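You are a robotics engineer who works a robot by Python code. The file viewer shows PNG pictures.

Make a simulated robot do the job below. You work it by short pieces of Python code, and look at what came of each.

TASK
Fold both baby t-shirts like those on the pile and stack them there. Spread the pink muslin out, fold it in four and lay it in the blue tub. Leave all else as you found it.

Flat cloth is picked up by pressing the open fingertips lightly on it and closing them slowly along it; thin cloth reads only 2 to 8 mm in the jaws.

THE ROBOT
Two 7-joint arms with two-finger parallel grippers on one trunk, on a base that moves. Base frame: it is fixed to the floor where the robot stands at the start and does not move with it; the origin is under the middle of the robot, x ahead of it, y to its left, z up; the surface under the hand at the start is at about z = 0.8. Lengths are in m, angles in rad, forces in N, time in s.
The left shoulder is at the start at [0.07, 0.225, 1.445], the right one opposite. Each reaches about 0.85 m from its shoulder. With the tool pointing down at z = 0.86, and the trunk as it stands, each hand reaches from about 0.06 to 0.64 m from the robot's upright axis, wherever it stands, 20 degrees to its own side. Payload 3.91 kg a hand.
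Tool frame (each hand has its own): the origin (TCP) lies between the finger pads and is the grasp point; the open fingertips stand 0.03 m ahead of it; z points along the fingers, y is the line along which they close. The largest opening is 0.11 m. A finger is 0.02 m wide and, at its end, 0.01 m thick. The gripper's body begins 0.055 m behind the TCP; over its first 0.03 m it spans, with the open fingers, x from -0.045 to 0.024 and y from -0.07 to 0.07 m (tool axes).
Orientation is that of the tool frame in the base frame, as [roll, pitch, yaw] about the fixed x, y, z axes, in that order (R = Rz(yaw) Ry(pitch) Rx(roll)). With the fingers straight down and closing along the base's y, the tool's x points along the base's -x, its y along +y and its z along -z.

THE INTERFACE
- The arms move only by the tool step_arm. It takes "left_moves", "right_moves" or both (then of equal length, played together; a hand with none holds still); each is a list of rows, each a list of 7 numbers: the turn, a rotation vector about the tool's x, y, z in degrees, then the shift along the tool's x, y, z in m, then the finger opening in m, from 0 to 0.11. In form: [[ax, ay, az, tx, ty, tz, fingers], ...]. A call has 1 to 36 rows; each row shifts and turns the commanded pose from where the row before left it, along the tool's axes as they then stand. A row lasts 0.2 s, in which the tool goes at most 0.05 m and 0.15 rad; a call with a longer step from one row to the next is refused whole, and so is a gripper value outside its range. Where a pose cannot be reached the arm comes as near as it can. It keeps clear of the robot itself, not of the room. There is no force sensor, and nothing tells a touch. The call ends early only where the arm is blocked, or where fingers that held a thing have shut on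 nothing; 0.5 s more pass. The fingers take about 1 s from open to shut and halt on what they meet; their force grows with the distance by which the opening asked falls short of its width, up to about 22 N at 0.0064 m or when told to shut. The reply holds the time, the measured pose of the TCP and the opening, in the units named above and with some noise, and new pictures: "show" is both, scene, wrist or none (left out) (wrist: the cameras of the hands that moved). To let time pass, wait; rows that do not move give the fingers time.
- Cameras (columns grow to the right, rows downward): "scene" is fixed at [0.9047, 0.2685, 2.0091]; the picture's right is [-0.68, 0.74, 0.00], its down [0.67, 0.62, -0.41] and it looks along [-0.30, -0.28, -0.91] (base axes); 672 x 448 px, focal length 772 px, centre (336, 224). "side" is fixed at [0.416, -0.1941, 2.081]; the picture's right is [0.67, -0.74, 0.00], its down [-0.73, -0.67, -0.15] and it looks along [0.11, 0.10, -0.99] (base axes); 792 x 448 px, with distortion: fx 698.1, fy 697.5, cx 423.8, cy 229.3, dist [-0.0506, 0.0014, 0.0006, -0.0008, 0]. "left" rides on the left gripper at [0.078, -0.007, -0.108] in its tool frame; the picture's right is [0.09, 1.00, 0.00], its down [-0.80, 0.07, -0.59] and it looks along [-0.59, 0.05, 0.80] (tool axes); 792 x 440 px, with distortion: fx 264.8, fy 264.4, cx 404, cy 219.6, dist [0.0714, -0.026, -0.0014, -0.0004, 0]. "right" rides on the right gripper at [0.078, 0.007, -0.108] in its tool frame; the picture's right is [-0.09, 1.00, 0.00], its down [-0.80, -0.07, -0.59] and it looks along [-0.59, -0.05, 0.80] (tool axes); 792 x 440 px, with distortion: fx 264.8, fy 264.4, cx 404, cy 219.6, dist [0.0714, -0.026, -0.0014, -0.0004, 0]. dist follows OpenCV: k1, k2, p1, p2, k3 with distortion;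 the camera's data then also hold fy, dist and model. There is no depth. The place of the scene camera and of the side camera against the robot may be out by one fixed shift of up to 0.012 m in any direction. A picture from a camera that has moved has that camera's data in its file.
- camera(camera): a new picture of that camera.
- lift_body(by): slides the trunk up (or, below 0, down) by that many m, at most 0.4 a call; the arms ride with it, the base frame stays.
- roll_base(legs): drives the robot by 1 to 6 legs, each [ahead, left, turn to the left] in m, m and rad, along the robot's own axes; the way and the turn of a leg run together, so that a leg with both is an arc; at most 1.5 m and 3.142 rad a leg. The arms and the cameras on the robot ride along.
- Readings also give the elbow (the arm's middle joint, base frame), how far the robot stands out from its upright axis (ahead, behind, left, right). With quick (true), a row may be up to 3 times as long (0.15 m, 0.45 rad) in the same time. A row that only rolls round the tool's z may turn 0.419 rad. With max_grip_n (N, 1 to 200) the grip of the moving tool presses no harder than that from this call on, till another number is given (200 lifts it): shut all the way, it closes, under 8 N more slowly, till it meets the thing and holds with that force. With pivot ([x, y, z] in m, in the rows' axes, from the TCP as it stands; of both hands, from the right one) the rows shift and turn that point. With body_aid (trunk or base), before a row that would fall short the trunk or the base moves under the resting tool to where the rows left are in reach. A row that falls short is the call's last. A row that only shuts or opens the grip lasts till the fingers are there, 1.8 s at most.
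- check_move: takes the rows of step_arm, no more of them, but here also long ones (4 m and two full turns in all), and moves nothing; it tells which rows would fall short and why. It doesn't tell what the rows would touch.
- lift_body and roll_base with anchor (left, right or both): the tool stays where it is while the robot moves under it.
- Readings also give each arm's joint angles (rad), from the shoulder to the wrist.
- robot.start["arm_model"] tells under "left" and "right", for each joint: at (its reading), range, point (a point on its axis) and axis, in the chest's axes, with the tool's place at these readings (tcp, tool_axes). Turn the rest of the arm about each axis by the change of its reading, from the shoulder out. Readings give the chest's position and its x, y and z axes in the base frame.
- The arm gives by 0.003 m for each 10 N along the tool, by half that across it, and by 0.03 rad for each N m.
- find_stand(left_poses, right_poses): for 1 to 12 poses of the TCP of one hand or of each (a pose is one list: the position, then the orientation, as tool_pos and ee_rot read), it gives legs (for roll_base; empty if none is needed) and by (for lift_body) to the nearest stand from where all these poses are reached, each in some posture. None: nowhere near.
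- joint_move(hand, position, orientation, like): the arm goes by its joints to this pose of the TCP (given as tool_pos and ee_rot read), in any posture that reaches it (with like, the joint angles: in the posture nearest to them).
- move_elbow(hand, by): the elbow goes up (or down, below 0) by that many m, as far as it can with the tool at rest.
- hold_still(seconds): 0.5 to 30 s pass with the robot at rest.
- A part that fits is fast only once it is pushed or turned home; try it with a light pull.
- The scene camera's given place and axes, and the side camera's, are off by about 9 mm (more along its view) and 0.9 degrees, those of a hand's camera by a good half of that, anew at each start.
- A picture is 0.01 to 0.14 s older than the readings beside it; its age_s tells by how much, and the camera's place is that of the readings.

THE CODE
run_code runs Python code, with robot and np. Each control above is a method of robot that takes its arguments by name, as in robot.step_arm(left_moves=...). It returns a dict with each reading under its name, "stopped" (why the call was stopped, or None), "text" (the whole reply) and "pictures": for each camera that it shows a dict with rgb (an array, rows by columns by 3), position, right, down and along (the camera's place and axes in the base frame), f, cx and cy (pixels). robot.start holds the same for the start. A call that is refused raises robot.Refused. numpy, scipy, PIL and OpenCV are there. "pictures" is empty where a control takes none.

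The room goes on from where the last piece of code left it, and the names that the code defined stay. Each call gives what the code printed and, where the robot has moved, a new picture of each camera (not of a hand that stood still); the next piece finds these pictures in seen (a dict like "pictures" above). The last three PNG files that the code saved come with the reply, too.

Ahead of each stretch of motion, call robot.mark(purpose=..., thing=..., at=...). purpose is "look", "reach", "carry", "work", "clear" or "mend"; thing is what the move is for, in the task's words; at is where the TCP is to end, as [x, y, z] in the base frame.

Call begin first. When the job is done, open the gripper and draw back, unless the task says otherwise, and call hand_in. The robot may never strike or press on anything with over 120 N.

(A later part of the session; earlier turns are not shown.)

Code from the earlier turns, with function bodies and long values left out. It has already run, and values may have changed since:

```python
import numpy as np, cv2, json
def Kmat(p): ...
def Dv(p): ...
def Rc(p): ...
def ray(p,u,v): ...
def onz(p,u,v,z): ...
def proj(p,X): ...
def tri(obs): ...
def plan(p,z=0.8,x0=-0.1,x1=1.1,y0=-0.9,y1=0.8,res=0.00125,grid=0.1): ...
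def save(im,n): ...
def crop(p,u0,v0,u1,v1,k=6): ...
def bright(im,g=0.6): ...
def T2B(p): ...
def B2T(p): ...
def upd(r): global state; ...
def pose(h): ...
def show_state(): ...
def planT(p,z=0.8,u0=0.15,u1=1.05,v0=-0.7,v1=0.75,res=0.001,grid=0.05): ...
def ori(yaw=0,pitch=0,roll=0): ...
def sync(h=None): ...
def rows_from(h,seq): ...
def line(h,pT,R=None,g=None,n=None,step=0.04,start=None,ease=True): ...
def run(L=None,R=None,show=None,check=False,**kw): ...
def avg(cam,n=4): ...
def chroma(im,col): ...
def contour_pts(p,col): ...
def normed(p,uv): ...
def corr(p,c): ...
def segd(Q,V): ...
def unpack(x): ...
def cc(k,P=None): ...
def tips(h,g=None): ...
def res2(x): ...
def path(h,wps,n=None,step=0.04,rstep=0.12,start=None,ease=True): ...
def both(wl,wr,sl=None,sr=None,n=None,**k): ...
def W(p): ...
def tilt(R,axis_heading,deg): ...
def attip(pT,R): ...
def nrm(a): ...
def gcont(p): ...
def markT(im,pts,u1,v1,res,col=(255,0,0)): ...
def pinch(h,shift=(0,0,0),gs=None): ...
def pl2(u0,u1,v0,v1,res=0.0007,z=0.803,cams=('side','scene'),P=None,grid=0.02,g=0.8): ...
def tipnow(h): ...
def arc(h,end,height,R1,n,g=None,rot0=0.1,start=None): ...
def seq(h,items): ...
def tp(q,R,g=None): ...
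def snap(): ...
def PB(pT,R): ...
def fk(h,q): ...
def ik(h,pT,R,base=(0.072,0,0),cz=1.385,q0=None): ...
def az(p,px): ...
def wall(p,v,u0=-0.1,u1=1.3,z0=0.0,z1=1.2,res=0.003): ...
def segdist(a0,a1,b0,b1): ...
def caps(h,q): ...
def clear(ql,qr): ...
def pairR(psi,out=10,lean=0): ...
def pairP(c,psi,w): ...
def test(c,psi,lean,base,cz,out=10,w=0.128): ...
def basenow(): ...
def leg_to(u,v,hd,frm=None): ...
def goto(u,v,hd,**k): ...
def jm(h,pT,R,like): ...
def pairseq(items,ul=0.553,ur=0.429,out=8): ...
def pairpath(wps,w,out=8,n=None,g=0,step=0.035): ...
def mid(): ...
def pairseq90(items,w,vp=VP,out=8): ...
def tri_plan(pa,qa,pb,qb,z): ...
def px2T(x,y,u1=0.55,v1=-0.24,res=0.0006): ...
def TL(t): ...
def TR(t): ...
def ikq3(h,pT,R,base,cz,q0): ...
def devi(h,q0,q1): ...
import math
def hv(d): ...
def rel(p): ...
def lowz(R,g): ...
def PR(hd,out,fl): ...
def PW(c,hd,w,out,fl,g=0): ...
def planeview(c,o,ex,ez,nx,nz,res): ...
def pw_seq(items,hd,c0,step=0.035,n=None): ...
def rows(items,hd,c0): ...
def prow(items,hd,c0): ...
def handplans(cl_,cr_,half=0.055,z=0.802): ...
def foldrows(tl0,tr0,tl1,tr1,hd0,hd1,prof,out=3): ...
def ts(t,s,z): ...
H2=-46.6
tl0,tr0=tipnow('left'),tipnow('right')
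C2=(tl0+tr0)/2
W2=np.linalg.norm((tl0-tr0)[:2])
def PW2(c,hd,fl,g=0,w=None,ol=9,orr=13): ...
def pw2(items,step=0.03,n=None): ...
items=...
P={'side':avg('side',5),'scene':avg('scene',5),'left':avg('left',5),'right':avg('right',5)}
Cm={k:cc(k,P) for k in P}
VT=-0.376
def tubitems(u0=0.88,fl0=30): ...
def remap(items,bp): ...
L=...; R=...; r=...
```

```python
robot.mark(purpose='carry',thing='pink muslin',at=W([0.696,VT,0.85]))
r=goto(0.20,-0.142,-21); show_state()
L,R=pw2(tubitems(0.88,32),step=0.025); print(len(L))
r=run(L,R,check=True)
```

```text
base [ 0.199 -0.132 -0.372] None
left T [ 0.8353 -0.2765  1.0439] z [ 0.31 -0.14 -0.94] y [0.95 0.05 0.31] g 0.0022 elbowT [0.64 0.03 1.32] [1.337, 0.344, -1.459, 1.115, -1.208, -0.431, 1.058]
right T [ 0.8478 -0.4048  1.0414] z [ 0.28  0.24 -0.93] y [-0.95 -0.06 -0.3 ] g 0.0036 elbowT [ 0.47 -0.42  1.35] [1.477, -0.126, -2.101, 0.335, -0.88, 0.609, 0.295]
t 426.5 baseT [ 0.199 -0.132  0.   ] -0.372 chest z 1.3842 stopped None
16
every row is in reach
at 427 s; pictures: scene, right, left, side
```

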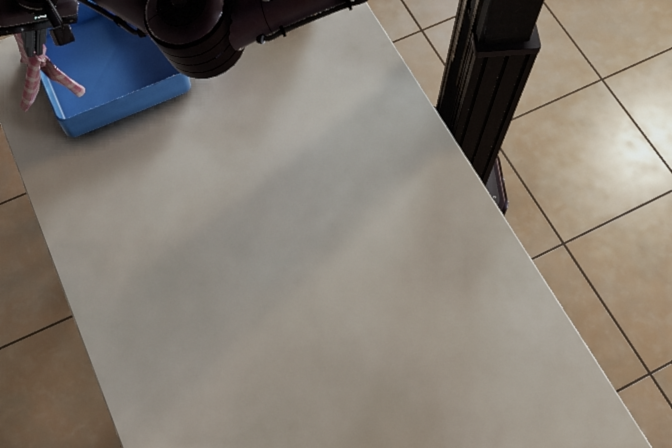

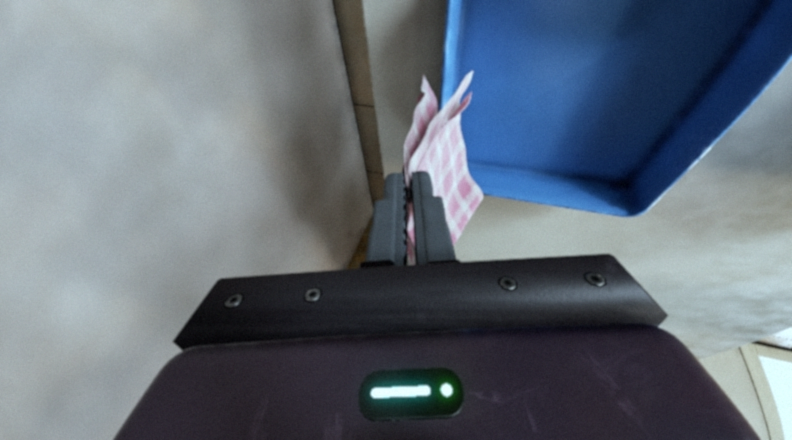

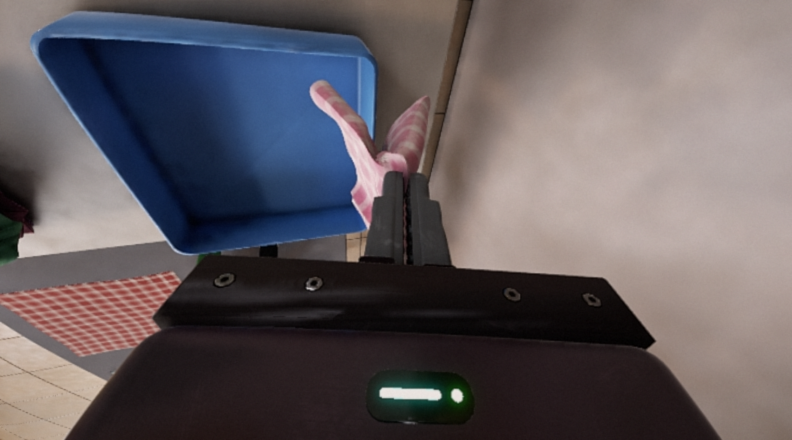

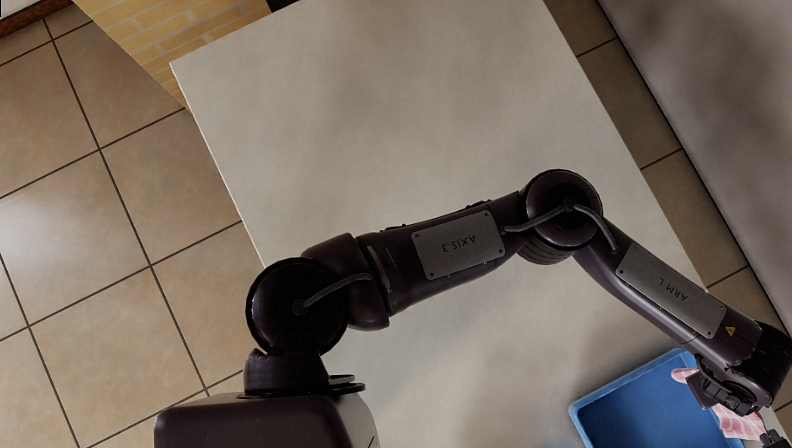

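```python
r=run(L,R); show_state()
PP={'left':avg('left',4),'right':avg('right',4),'scene':avg('scene',4),'side':avg('side',4)}
a=planT(cc('left',PP),0.808,0.62,0.89,-0.51,-0.24,0.0004,0.02); b=planT(cc('right',PP),0.808,0.62,0.89,-0.51,-0.24,0.0004,0.02)
save(np.hstack([a,b]),'a.png')
save(np.hstack([np.array(crop(PP['left'],350,80,600,270,4)),np.array(crop(PP['right'],210,80,460,270,4))]),'b.png')
```

```text
left err mm [ 0.6 -1.1 -0. ] deg 0.2 g 0.0022
right err mm [-4.   0.4  0.8] deg 0.3 g 0.0036
left T [ 0.6864 -0.3151  0.8498] z [ 0.34 -0.15 -0.93] y [ 0.94 -0.    0.34] g 0.0022 elbowT [ 0.59 -0.    1.22] [1.0, 0.197, -1.71, 1.145, -0.766, -0.667, 1.059]
right T [ 0.682  -0.4397  0.8503] z [ 0.34  0.23 -0.91] y [-0.94  0.   -0.35] g 0.0036 elbowT [ 0.37 -0.57  1.26] [1.134, 0.475, -1.881, 1.119, -0.546, -0.01, 0.223]
t 431.6 baseT [ 0.199 -0.132  0.   ] -0.372 chest z 1.3845 stopped None
at 432 s; pictures: scene, right, left, side, a.png, b.png
```

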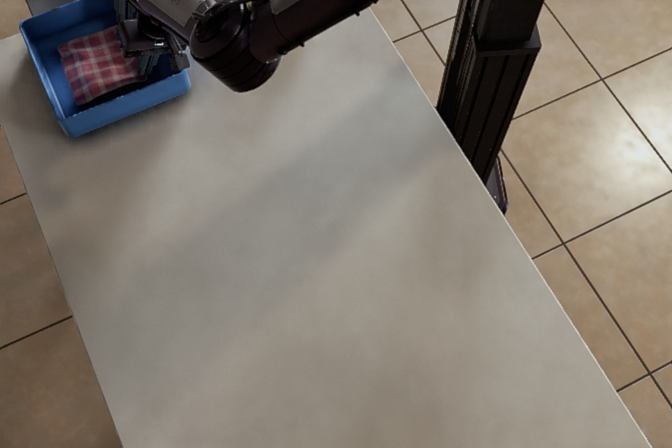

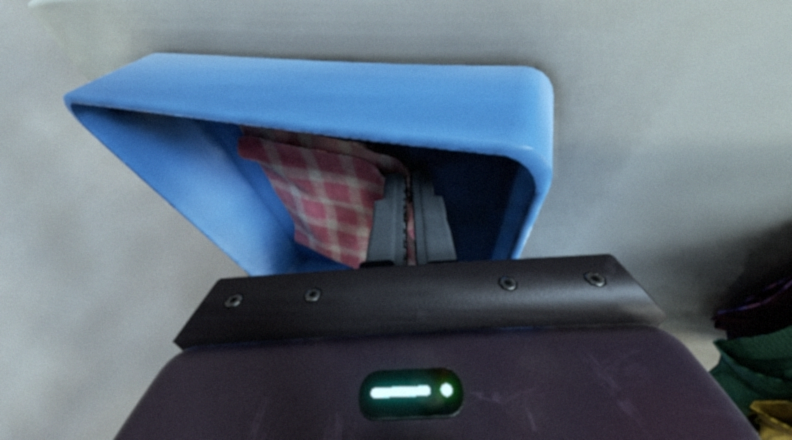

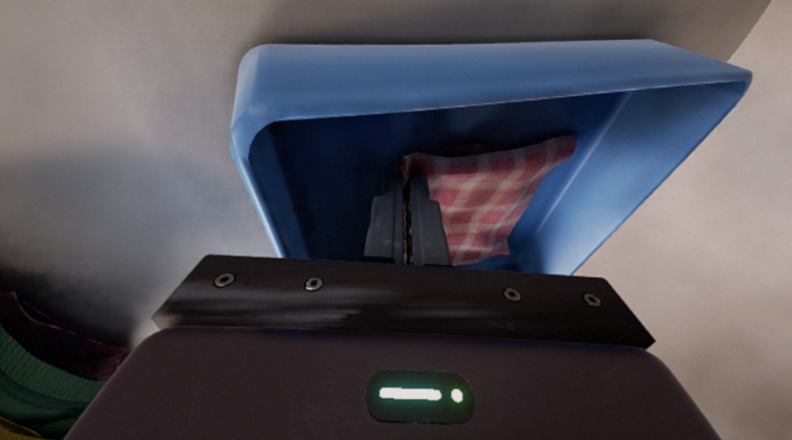

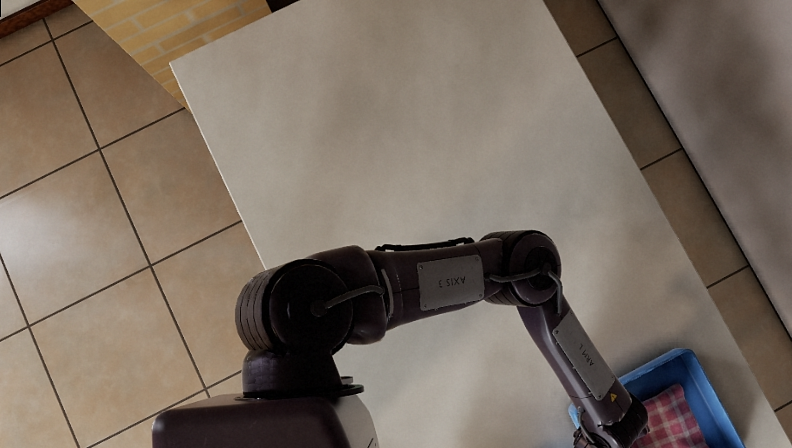

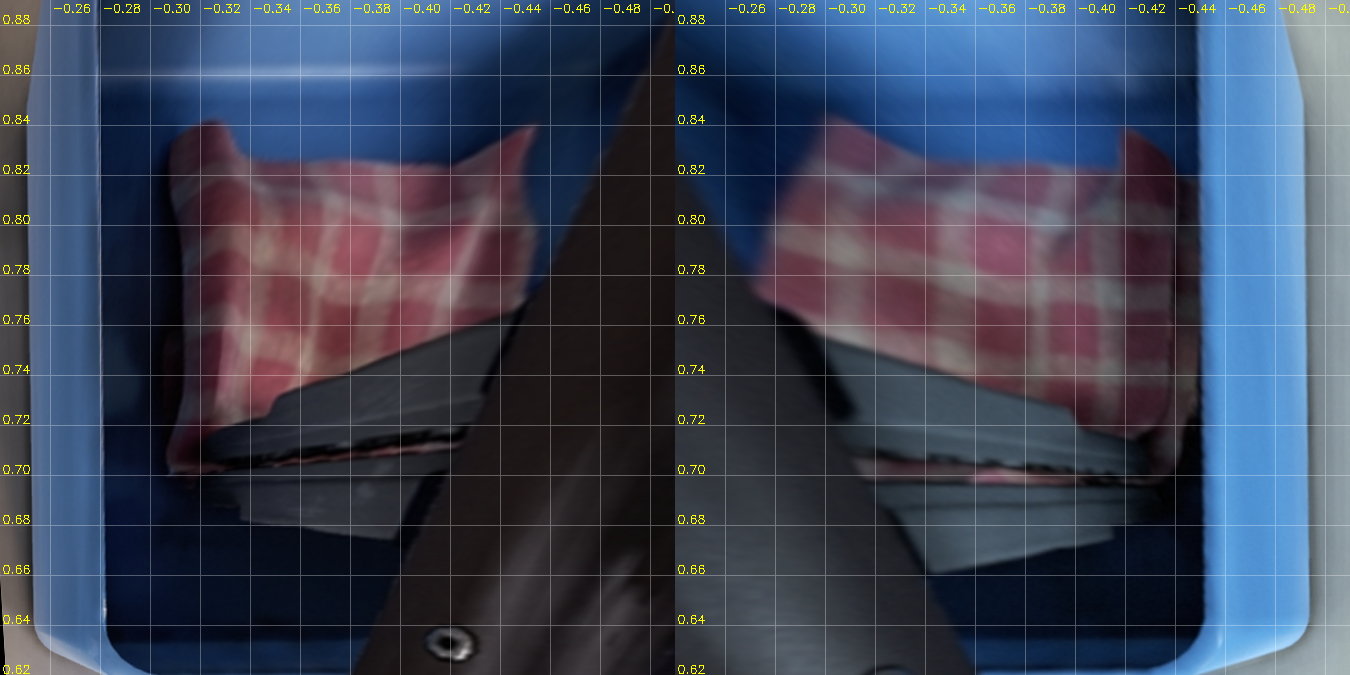

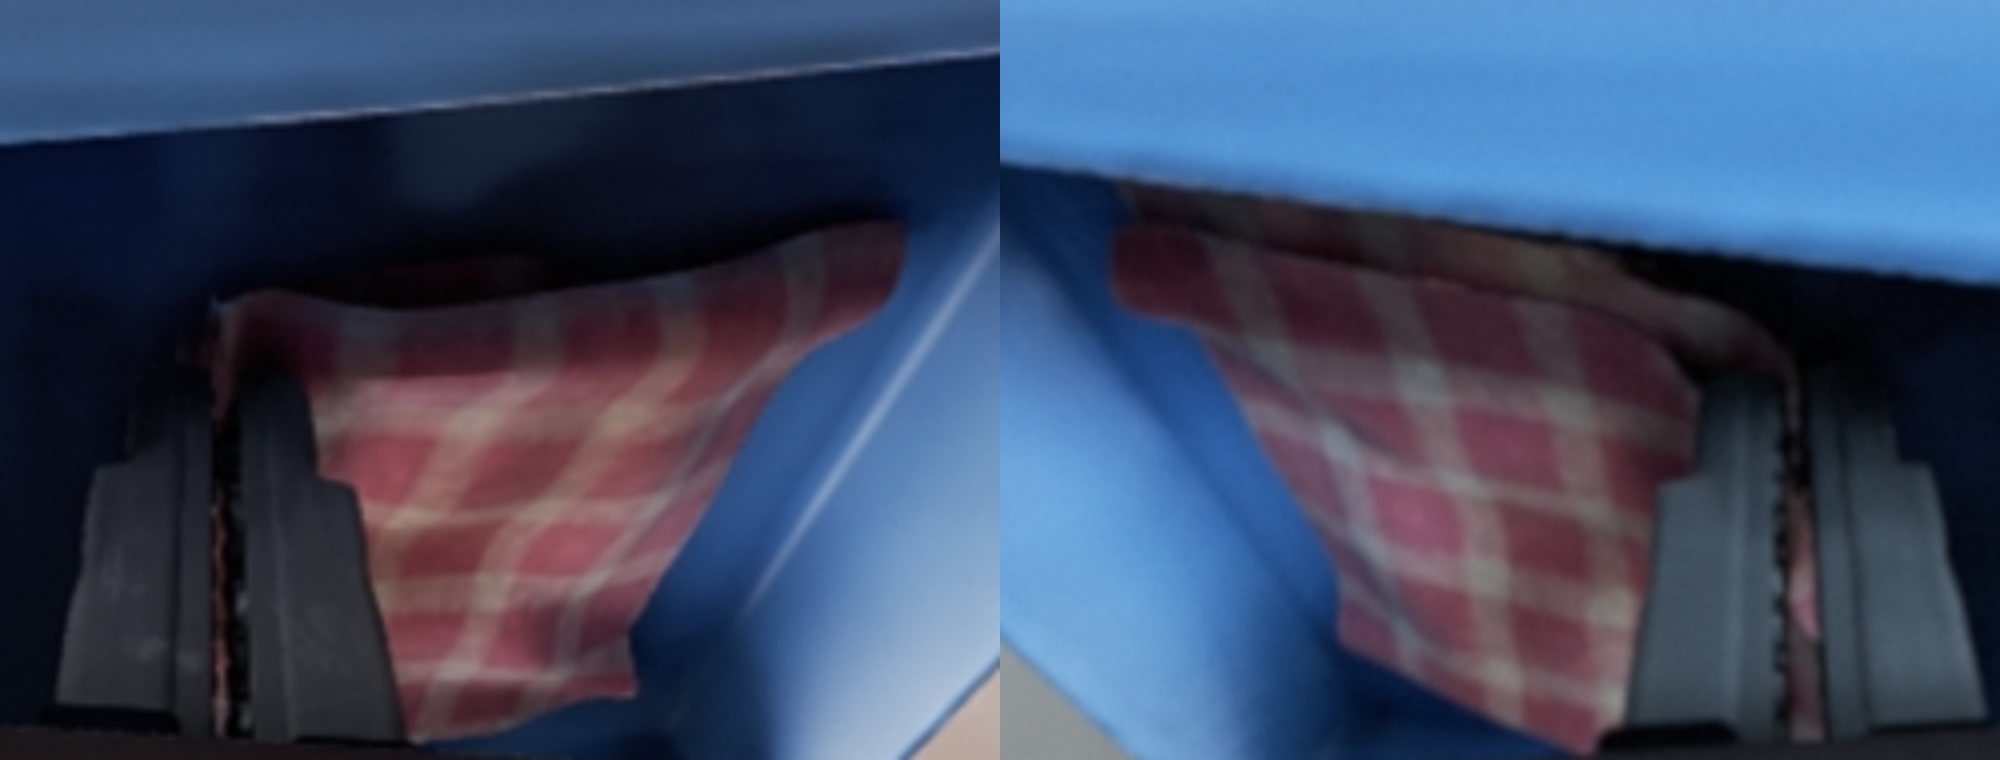

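```python
PP={'left':avg('left',16),'right':avg('right',16),'scene':avg('scene',12),'side':avg('side',8)}
def gam(im,g=0.45,k=1.15): return np.clip(255*k*(np.array(im).astype(float)/255)**g,0,255).astype(np.uint8)
save(np.vstack([gam(crop(PP['left'],380,110,600,200,7)),gam(crop(PP['right'],215,105,435,195,7))]),'a.png')
save(gam(crop(PP['scene'],40,10,170,125,9),0.55),'b.png')
```

```text
at 432 s; pictures: a.png, b.png
```

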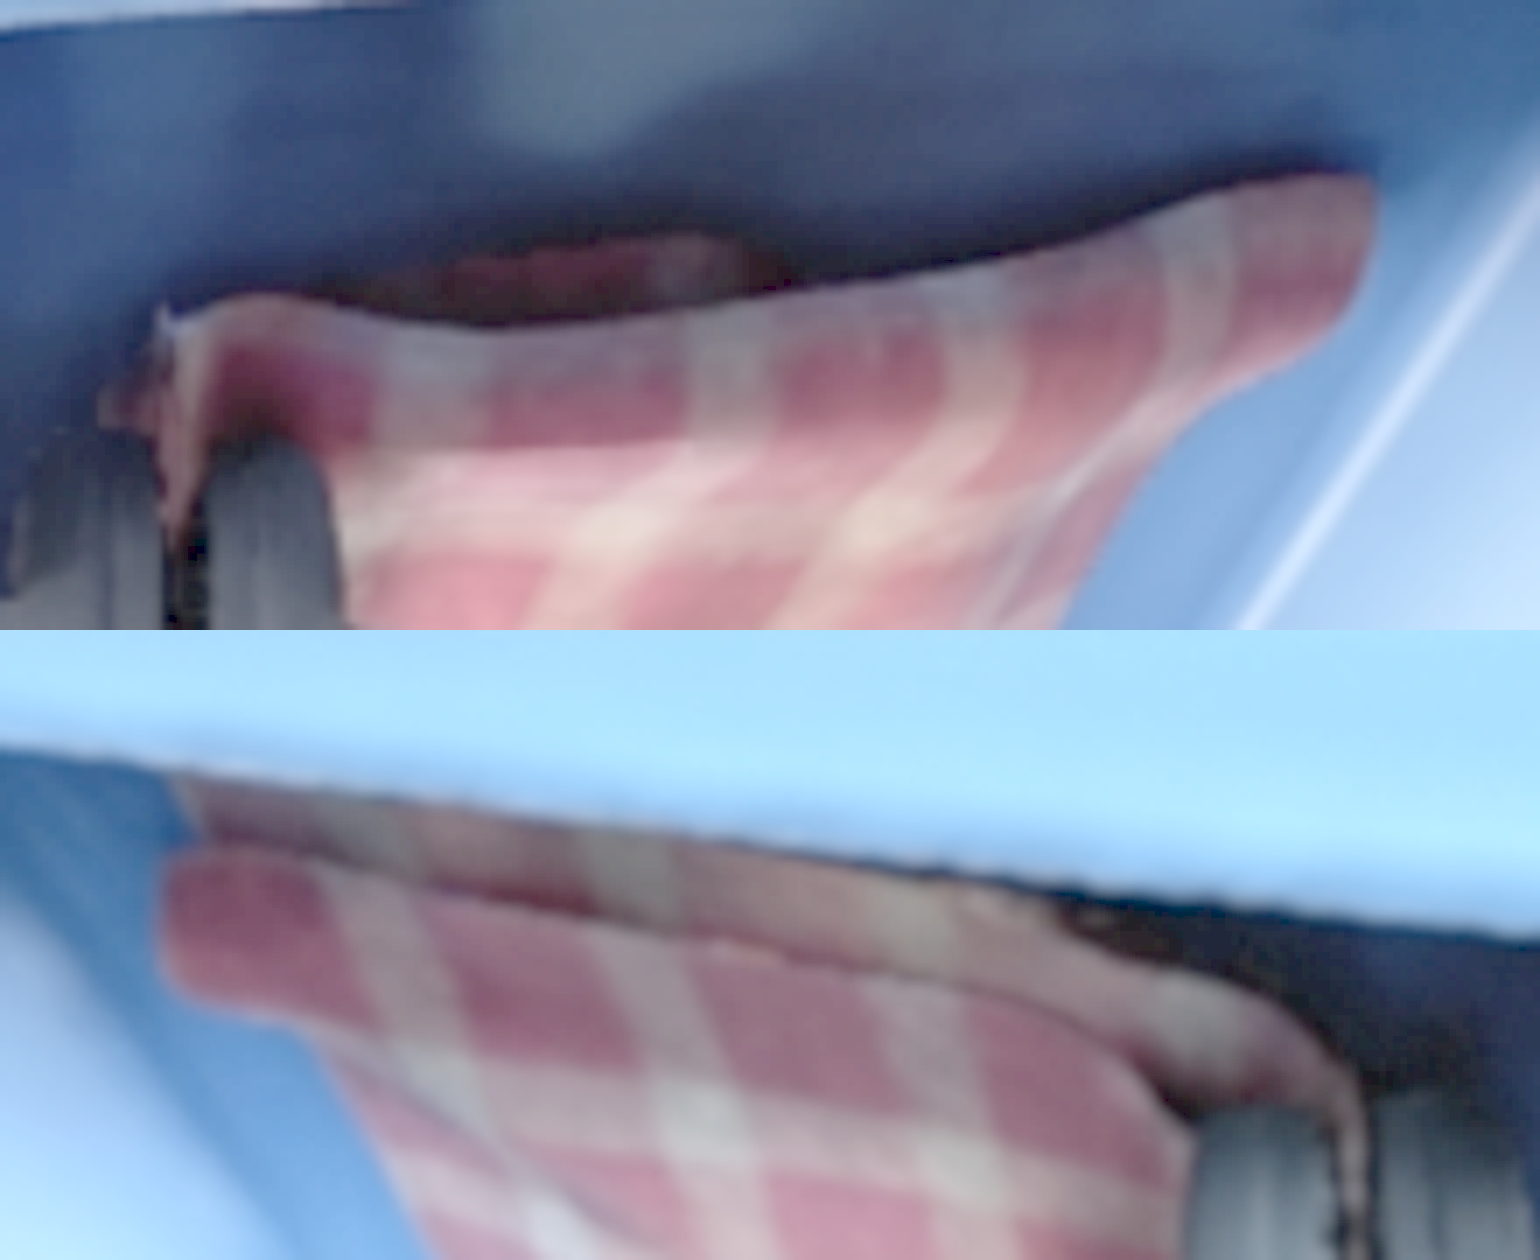

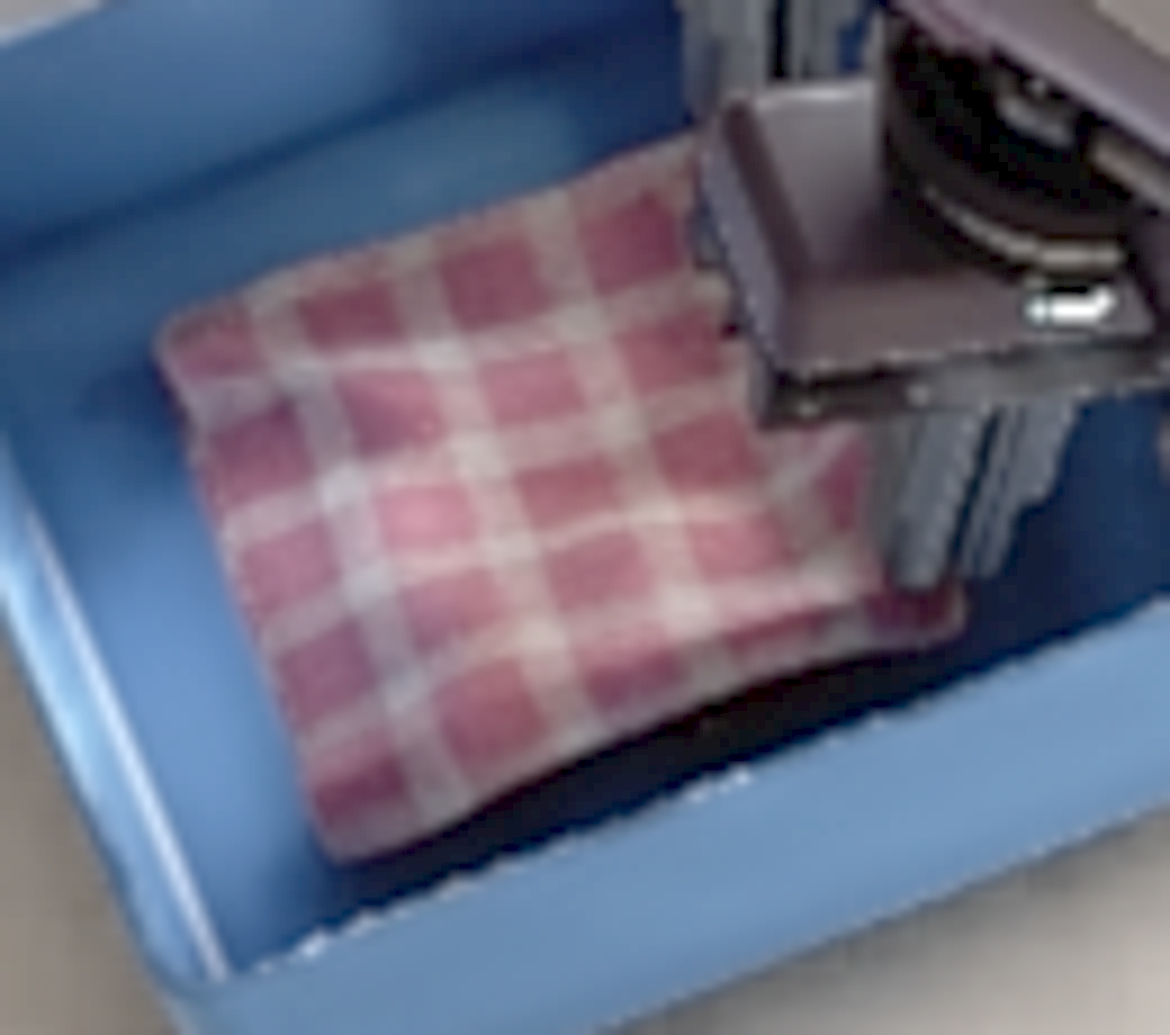

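```python
Cm={k:cc(k,PP) for k in PP}
def S_(x,y): return (Cm['scene'],40+x/9,10+y/9)
def L_(x,y): return (Cm['left'],380+x/7,110+y/7)
def Lb(x,y): return (Cm['left'],350+x/4,80+y/4)
def Rb(x,y): return (Cm['right'],210+(x-1000)/4,80+y/4)
for nm,o in (('far-left corner',[S_(340,860),L_(1365,185)]),('edge stripe4',[S_(455,810),L_(1195,200)]),('edge stripe3',[S_(575,745),L_(965,262)]),('edge stripe2',[S_(715,690),L_(730,298)]),('edge stripe1',[S_(855,645),L_(430,325)]),
             ('top x3',[S_(540,640),L_(880,520)]),('top x2',[S_(685,600),L_(610,535)]),
             ('mid 4',[S_(345,490),Rb(1335,440)]),('right 3',[S_(440,350),Rb(1425,380)]),('right2',[S_(575,330),Rb(1570,410)])):
    x=tri(o); print(nm,np.round(B2T(x[0]),4),np.round(x[1],4))
for px in ((690,235),(790,280),(400,280)):
    print(px,[np.round(B2T(onz(*L_(*px),z)),3).tolist() for z in (0.806,0.812)])
save(gam(crop(PP['side'],620,365,740,448,9),0.55),'a.png')
```

```text
far-left corner [ 0.83   -0.3076  0.8102] [0.0005 0.0005]
edge stripe4 [ 0.8052 -0.3059  0.8128] [0.0004 0.0004]
edge stripe3 [ 0.7783 -0.3086  0.8146] [0.0007 0.0007]
edge stripe2 [ 0.7485 -0.3053  0.8197] [0.0006 0.0006]
edge stripe1 [ 0.7193 -0.304   0.8194] [0.0003 0.0003]
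top x3 [ 0.7764 -0.3333  0.8197] [0.0005 0.0005]
top x2 [ 0.7467 -0.3325  0.8161] [0.0005 0.0005]
mid 4 [ 0.8008 -0.3929  0.8093] [0.0003 0.0003]
right 3 [ 0.7708 -0.4163  0.8102] [0.0016 0.0016]
right2 [ 0.7437 -0.4119  0.807 ] [0.0017 0.0017]
(690, 235) [[0.753, -0.307, 0.806], [0.748, -0.303, 0.812]]
(790, 280) [[0.766, -0.313, 0.806], [0.761, -0.309, 0.812]]
(400, 280) [[0.723, -0.308, 0.806], [0.72, -0.304, 0.812]]
at 432 s; pictures: a.png
```

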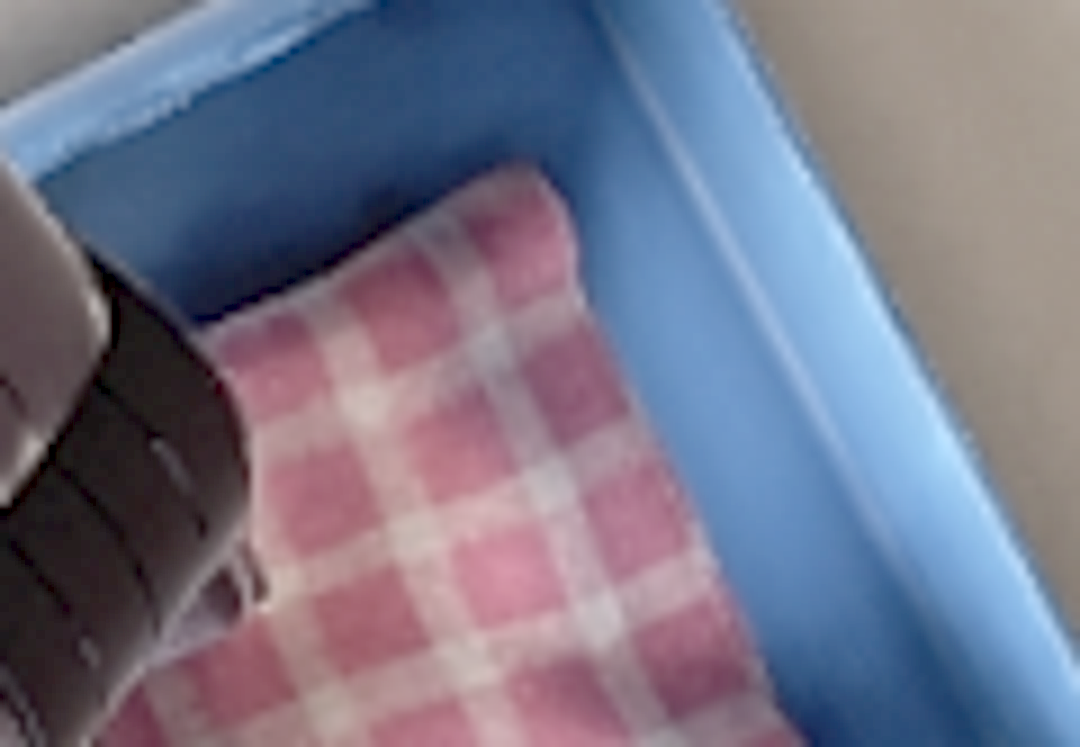

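```python
import cv2
from scipy.ndimage import gaussian_filter as gf
def warp(cam,z,u0=0.68,u1=0.85,v0=-0.46,v1=-0.29,res=0.001):
    im=planT(cam,z,u0,u1,v0,v1,res,10.0).astype(np.float32)
    f=(im[:,:,1]+1)/(im[:,:,0]+1)
    return f
def hmap(cams,zs,sig=7):
    sc=[]
    for z in zs:
        F=[]
        for c in cams:
            f=np.clip(warp(c,z),0.2,1.1); f=gf(f,1.0); f=f-gf(f,sig); f=f/np.sqrt(gf(f*f,sig)+1e-5); F.append(f)
        s=0;n=0
        for i in range(len(F)):
            for j in range(i): s=s+gf(F[i]*F[j],sig); n+=1
        sc.append(s/n)
    sc=np.array(sc); return zs[sc.argmax(0)],sc.max(0)
zs=np.arange(0.800,0.829,0.001)
for names in (('left','right'),('scene','right'),('scene','side')):
    Hm,Q=hmap([Cm[k] for k in names],zs)
    print(names); print('      '+' '.join('%6.3f'%v for v in np.arange(-0.315,-0.441,-0.015)))
    for u in np.arange(0.82,0.715,-0.015):
        i=int(round((0.85-u)/0.001))
        print('%.3f '%u+' '.join(('%6.0f'%((Hm[i,int(round((-0.29-v)/0.001))]-0.8)*1000) if Q[i,int(round((-0.29-v)/0.001))]>0.55 else '     .') for v in np.arange(-0.315,-0.441,-0.015)))
```

```text
('left', 'right')
      -0.315 -0.330 -0.345 -0.360 -0.375 -0.390 -0.405 -0.420 -0.435
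0.820     14      .     11     11      9      8      0      0      .
0.805      7      .      .     16     21     19      1      1      .
0.790     20      .     20     16     14      1      0     14      .
0.775      .     21     20     14     12     10     11     22      .
0.760     23      .     19      .     10      9      9      .      .
0.745      .     28      .      .      .     19      .      .      .
0.730      .      .      .      .      .      .      .      .      .
('scene', 'right')
      -0.315 -0.330 -0.345 -0.360 -0.375 -0.390 -0.405 -0.420 -0.435
0.820     15      .      .      .      5      .      .      .     15
0.805      .     14     14     13     10      9      .     14      .
0.790     21     22     16     16     14     11     11     14      .
0.775     23     21     15     14      .     10     11     11      5
0.760     22      .     14      2      9      9      9      9      7
0.745      .      .      .      .      .      9      8      8      7
0.730      .      .      .      .      .      .      8      8      9
('scene', 'side')
      -0.315 -0.330 -0.345 -0.360 -0.375 -0.390 -0.405 -0.420 -0.435
0.820     19      9     10      6      9      4      8      1      .
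0.805     20     17     14     12      9      8      6      8      .
0.790     25     18     18     12     12      8     10      9      .
0.775     24     19     16     12      9      8     12     12      .
0.760     25      .     15     10      8      7     17      .      .
0.745      .      .      .     11      6      .      .      .      .
0.730      .      .      .      .      3      .      .      .      .
at 432 s; pictures: none, as the robot has not moved
```

```python
items=[([0.702,VT,0.845],0,22),([0.722,VT,0.883],0,26),([0.752,VT,0.914],0,30)]
L,R=pw2(items,step=0.025); print(len(L))
r=run(L,R,check=True)
if 'short' not in r['text']:
    robot.mark(purpose='look',thing='pink muslin',at=W([0.752,VT,0.94]))
    r=run(L,R); show_state()
    PP={'left':avg('left',8),'right':avg('right',8),'scene':avg('scene',6)}
    save(np.hstack([gam(crop(PP['left'],330,70,560,250,4),0.55),gam(crop(PP['right'],260,70,490,250,4),0.55)]),'a.png')
    save(gam(crop(PP['scene'],40,0,170,125,8),0.55),'b.png')
```

```text
5
every row is in reach
left err mm [-0.2 -1.1 -0.2] deg 0.3 g 0.0022
right err mm [-3.5  0.6  0.9] deg 0.1 g 0.0036
left T [ 0.737  -0.3151  0.9395] z [ 0.49 -0.16 -0.86] y [ 0.87 -0.01  0.5 ] g 0.0022 elbowT [0.61 0.02 1.26] [1.134, 0.281, -1.656, 1.321, -0.883, -0.808, 1.112]
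right T [ 0.7339 -0.4394  0.9402] z [ 0.49  0.22 -0.84] y [-0.87  0.   -0.5 ] g 0.0036 elbowT [ 0.36 -0.59  1.3 ] [1.243, 0.557, -1.798, 1.278, -0.538, -0.087, 0.218]
t 433.6 baseT [ 0.199 -0.132  0.   ] -0.372 chest z 1.3848 stopped None
at 434 s; pictures: scene, right, left, side, a.png, b.png
```

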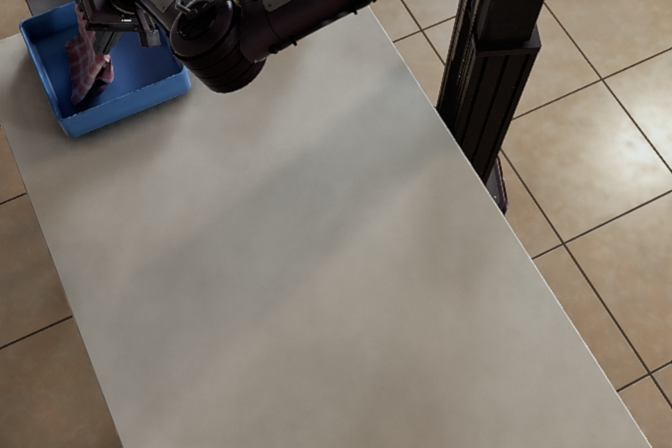

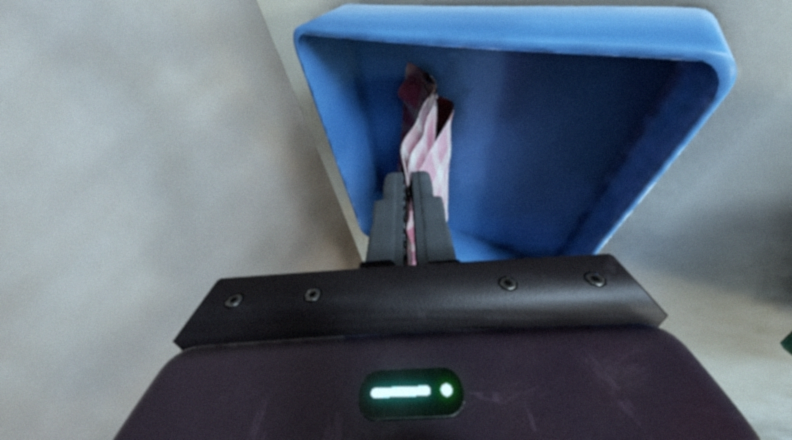

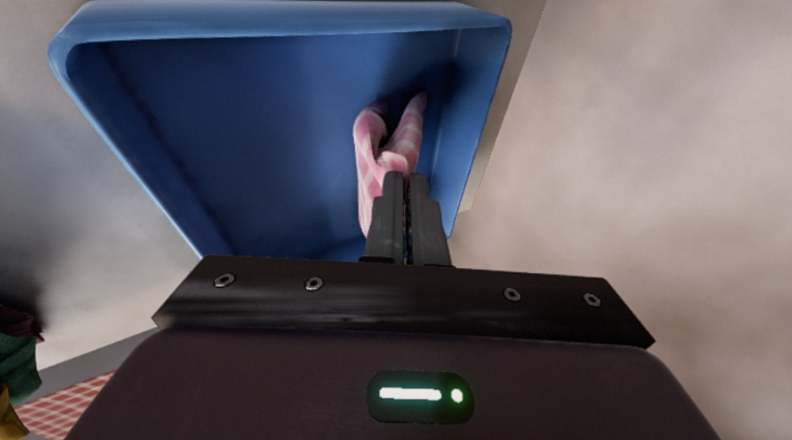

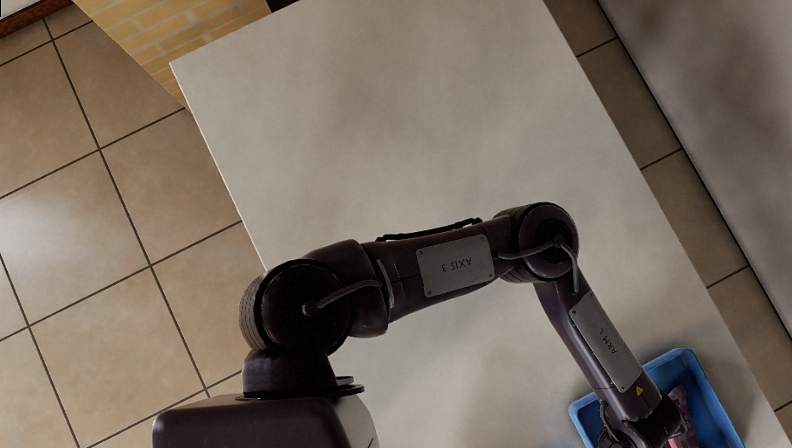

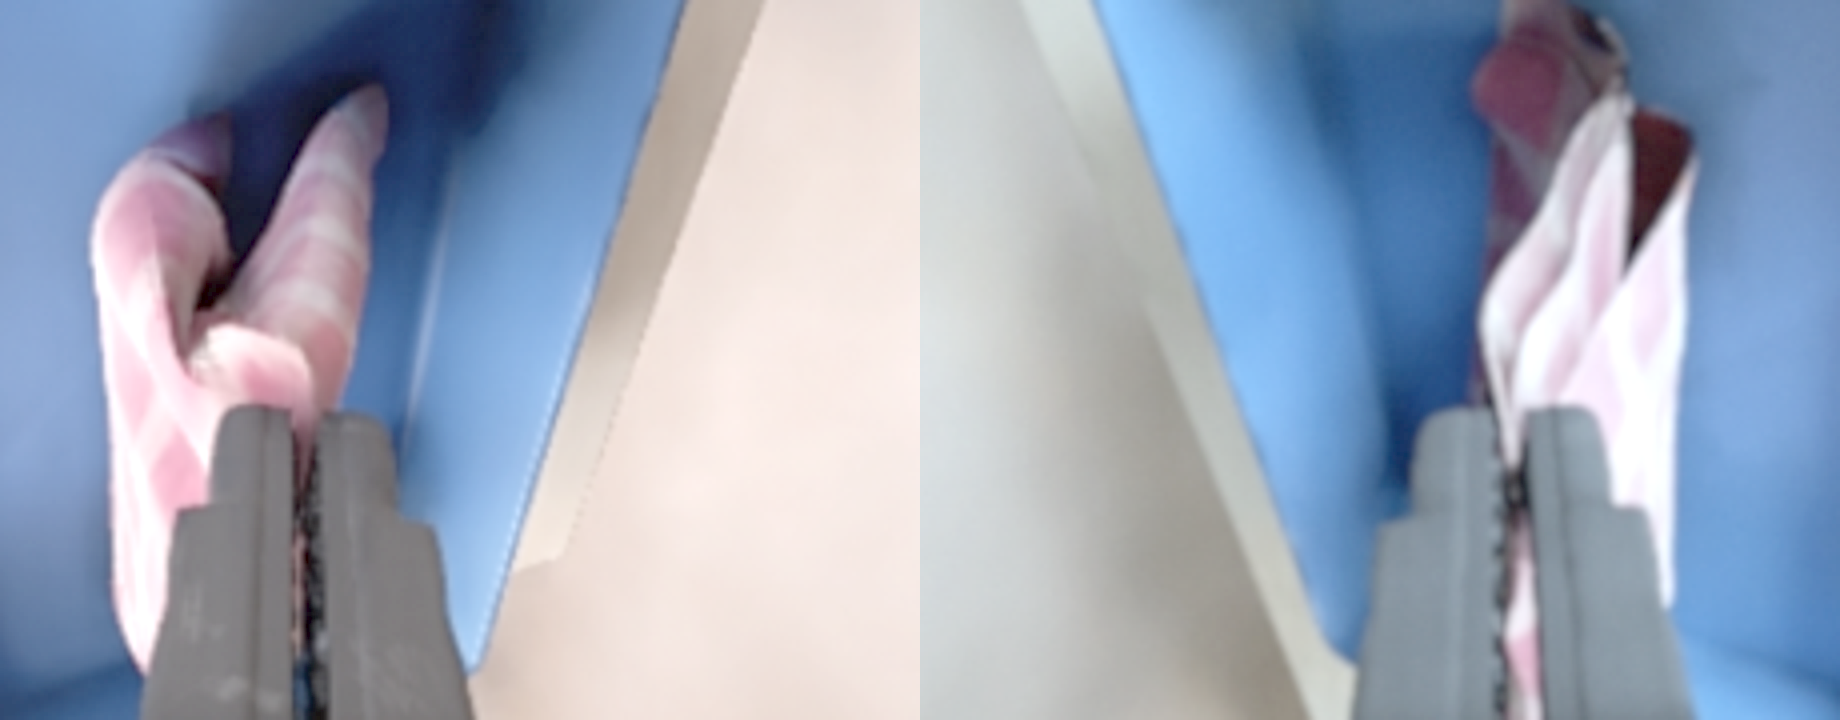

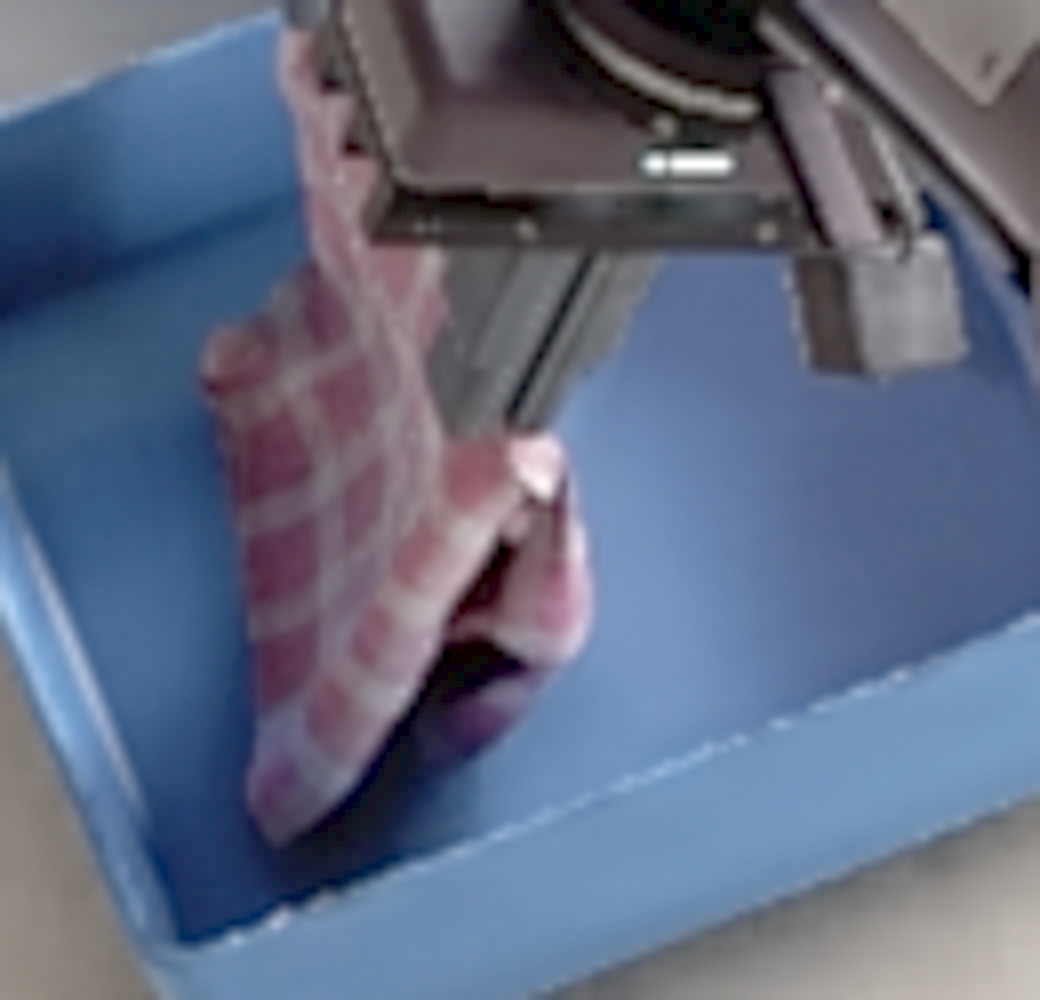

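```python
done=False
for u0,fl0 in ((0.925,40),(0.92,45),(0.925,50),(0.91,42),(0.90,42)):
    items=[([0.79,VT,0.965],0,33),([0.85,VT,1.012],0,fl0-3),([u0-0.01,VT,1.01],0,fl0),([u0,VT,0.985],0,fl0),([u0-0.008,VT,0.963],0,fl0)]
    items2=[([0.88,VT,0.953],0,fl0-2),([0.84,VT,0.942],0,36),([0.80,VT,0.922],0,32),([0.77,VT,0.895],0,28),([0.745,VT,0.865],0,25),([0.72,VT,0.840],0,22),([0.70,VT,0.828],0,20),([0.694,VT,0.823],0,20)]
    L,R=pw2(items+items2,step=0.03); print(u0,fl0,len(L),end=' ')
    r=run(L,R,check=True)
    if 'short' not in r['text']: done=True; break
if done:
    L,R=pw2(items,step=0.03)
    robot.mark(purpose='mend',thing='pink muslin',at=W([0.694,VT,0.85]))
    r=run(L,R); show_state()
    PP={'left':avg('left',3),'right':avg('right',3),'scene':avg('scene',3)}
    save(np.hstack([gam(crop(PP['left'],270,30,500,250,4),0.7),gam(crop(PP['right'],320,30,550,250,4),0.7)]),'a.png')
```

```text
0.925 40 20 every row is in reach
left err mm [ 0.2 -0.3 -0.4] deg 0.2 g 0.0022
right err mm [0.6 0.5 0. ] deg 0.1 g 0.0036
left T [ 0.8981 -0.3143  0.9853] z [ 0.63 -0.15 -0.76] y [0.77 0.   0.64] g 0.0022 elbowT [ 0.62 -0.01  1.29] [1.253, 0.202, -1.682, 0.901, -0.661, -0.616, 0.782]
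right T [ 0.8989 -0.4395  0.9854] z [ 0.63  0.22 -0.75] y [-0.76  0.   -0.64] g 0.0036 elbowT [ 0.46 -0.44  1.29] [1.269, -0.047, -1.976, 0.276, -0.391, 0.377, 0.246]
t 436.7 baseT [ 0.199 -0.132  0.   ] -0.372 chest z 1.3841 stopped None
at 438 s; pictures: scene, right, left, side, a.png
```

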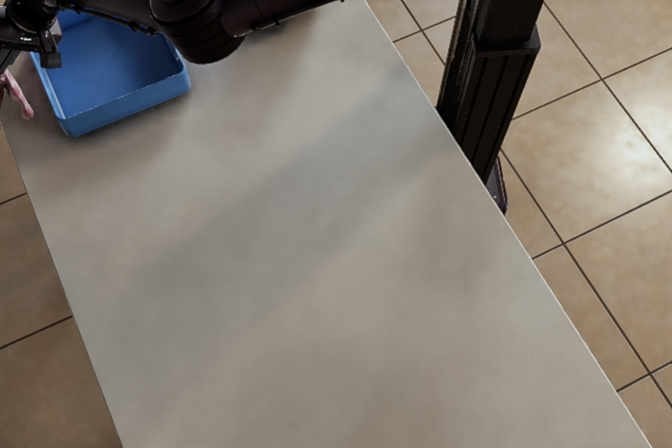

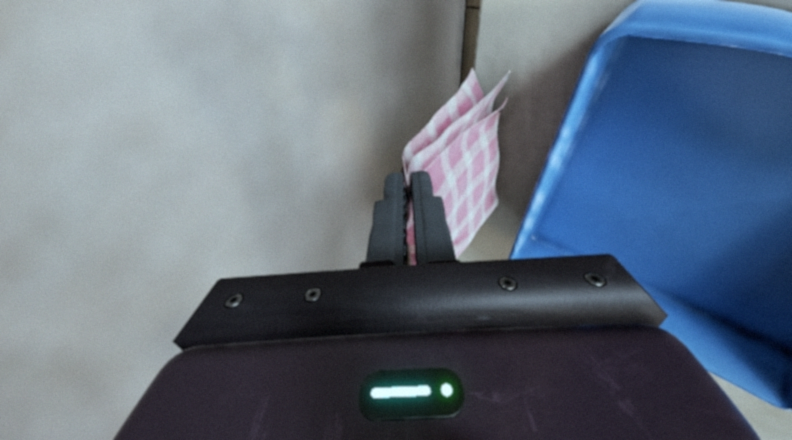

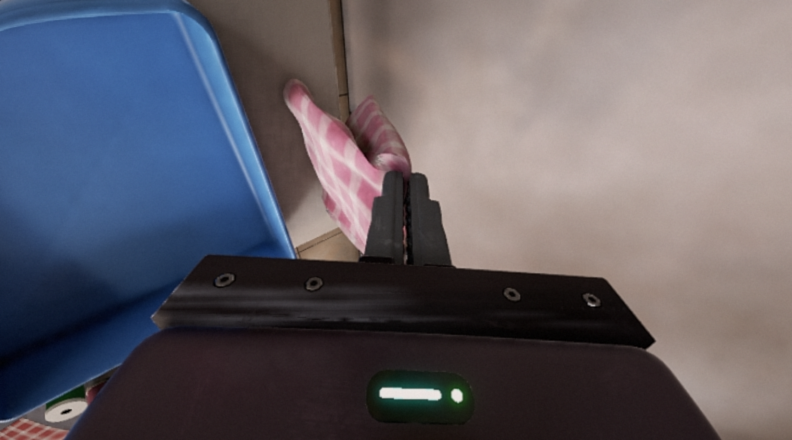

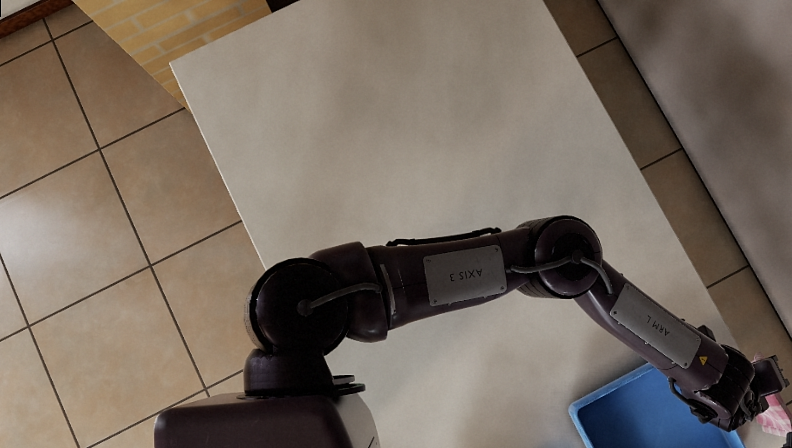

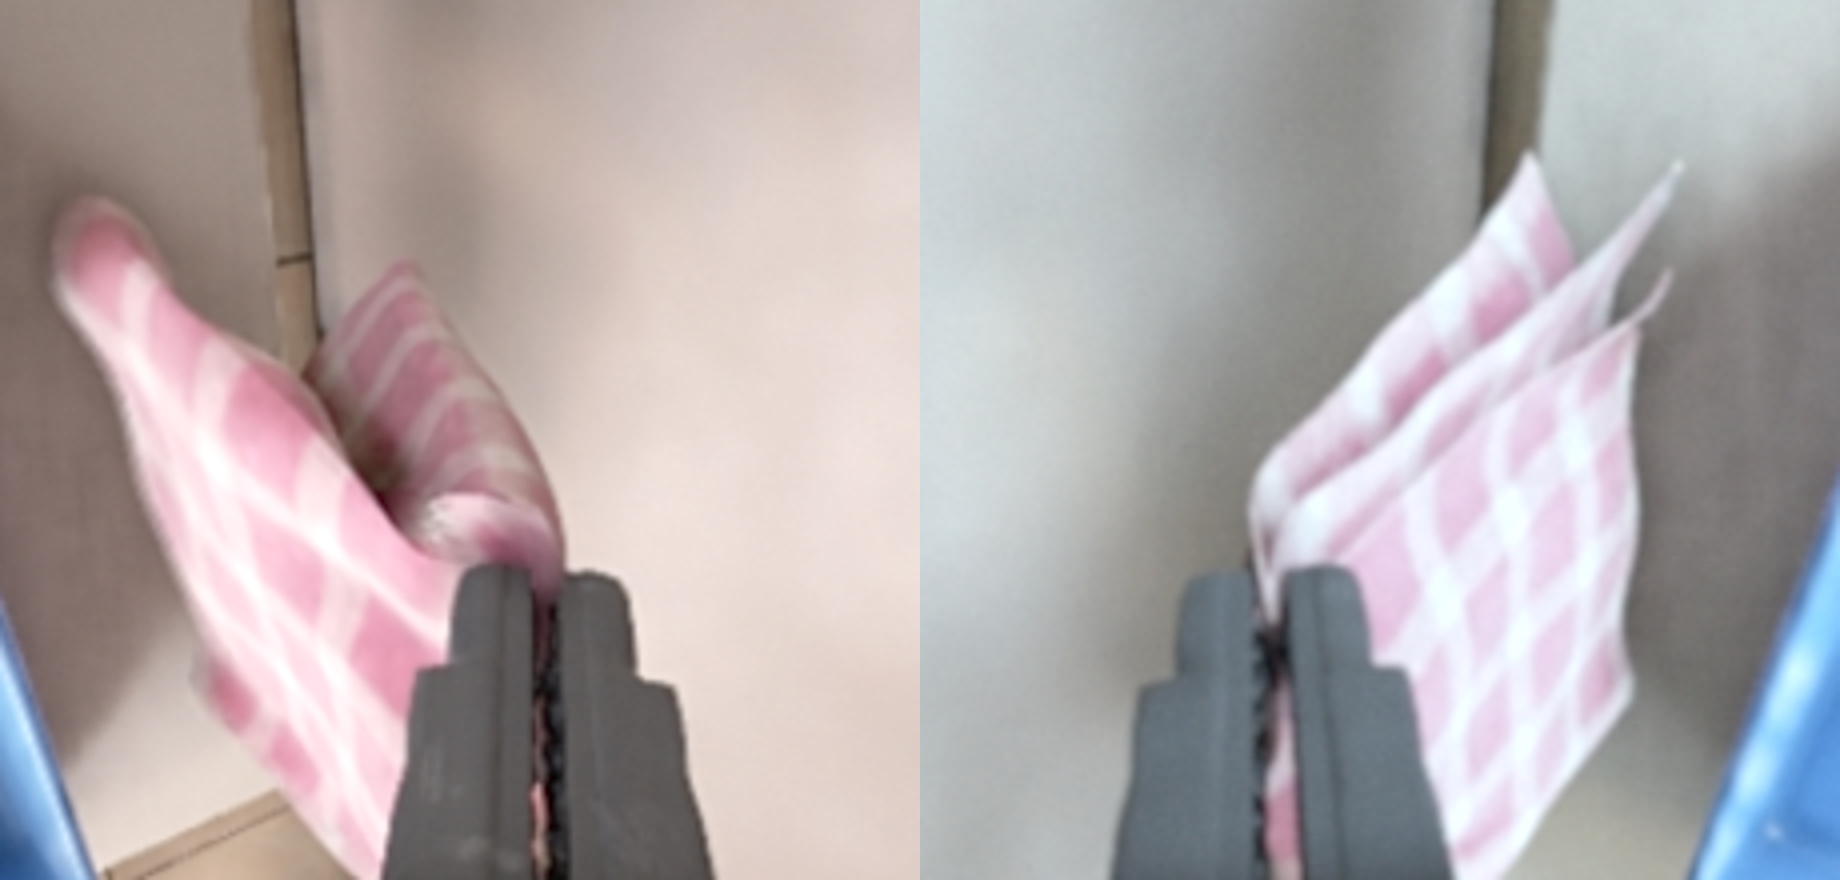

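```python
L,R=pw2(items2,step=0.025); print(len(L))
r=run(L,R,check=True)
if 'short' not in r['text']:
    robot.mark(purpose='carry',thing='pink muslin',at=W([0.694,VT,0.85]))
    r=run(L,R); show_state()
    PP={'left':avg('left',10),'right':avg('right',10),'scene':avg('scene',8),'side':avg('side',6)}
    save(np.vstack([gam(crop(PP['left'],380,110,620,200,6)),gam(crop(PP['right'],195,105,435,195,6))]),'a.png')
    save(np.hstack([gam(crop(PP['scene'],40,10,170,125,7),0.55),gam(crop(PP['side'],620,333,740,448,7),0.55)]),'b.png')
```

```text
12
every row is in reach
left err mm [-0.5 -0.6  0.6] deg 0.2 g 0.0022
right err mm [-4.3  1.5  1.7] deg 0.2 g 0.0036
left T [ 0.6833 -0.3146  0.8514] z [ 0.34 -0.16 -0.93] y [0.94 0.   0.34] g 0.0022 elbowT [0.59 0.01 1.22] [0.977, 0.211, -1.67, 1.164, -0.771, -0.696, 1.037]
right T [ 0.6797 -0.4385  0.8522] z [ 0.33  0.23 -0.91] y [-0.94  0.   -0.34] g 0.0036 elbowT [ 0.35 -0.57  1.24] [1.016, 0.503, -1.642, 1.115, -0.658, -0.099, 0.072]
t 441.5 baseT [ 0.199 -0.132  0.   ] -0.372 chest z 1.384 stopped None
at 441 s; pictures: scene, right, left, side, a.png, b.png
```

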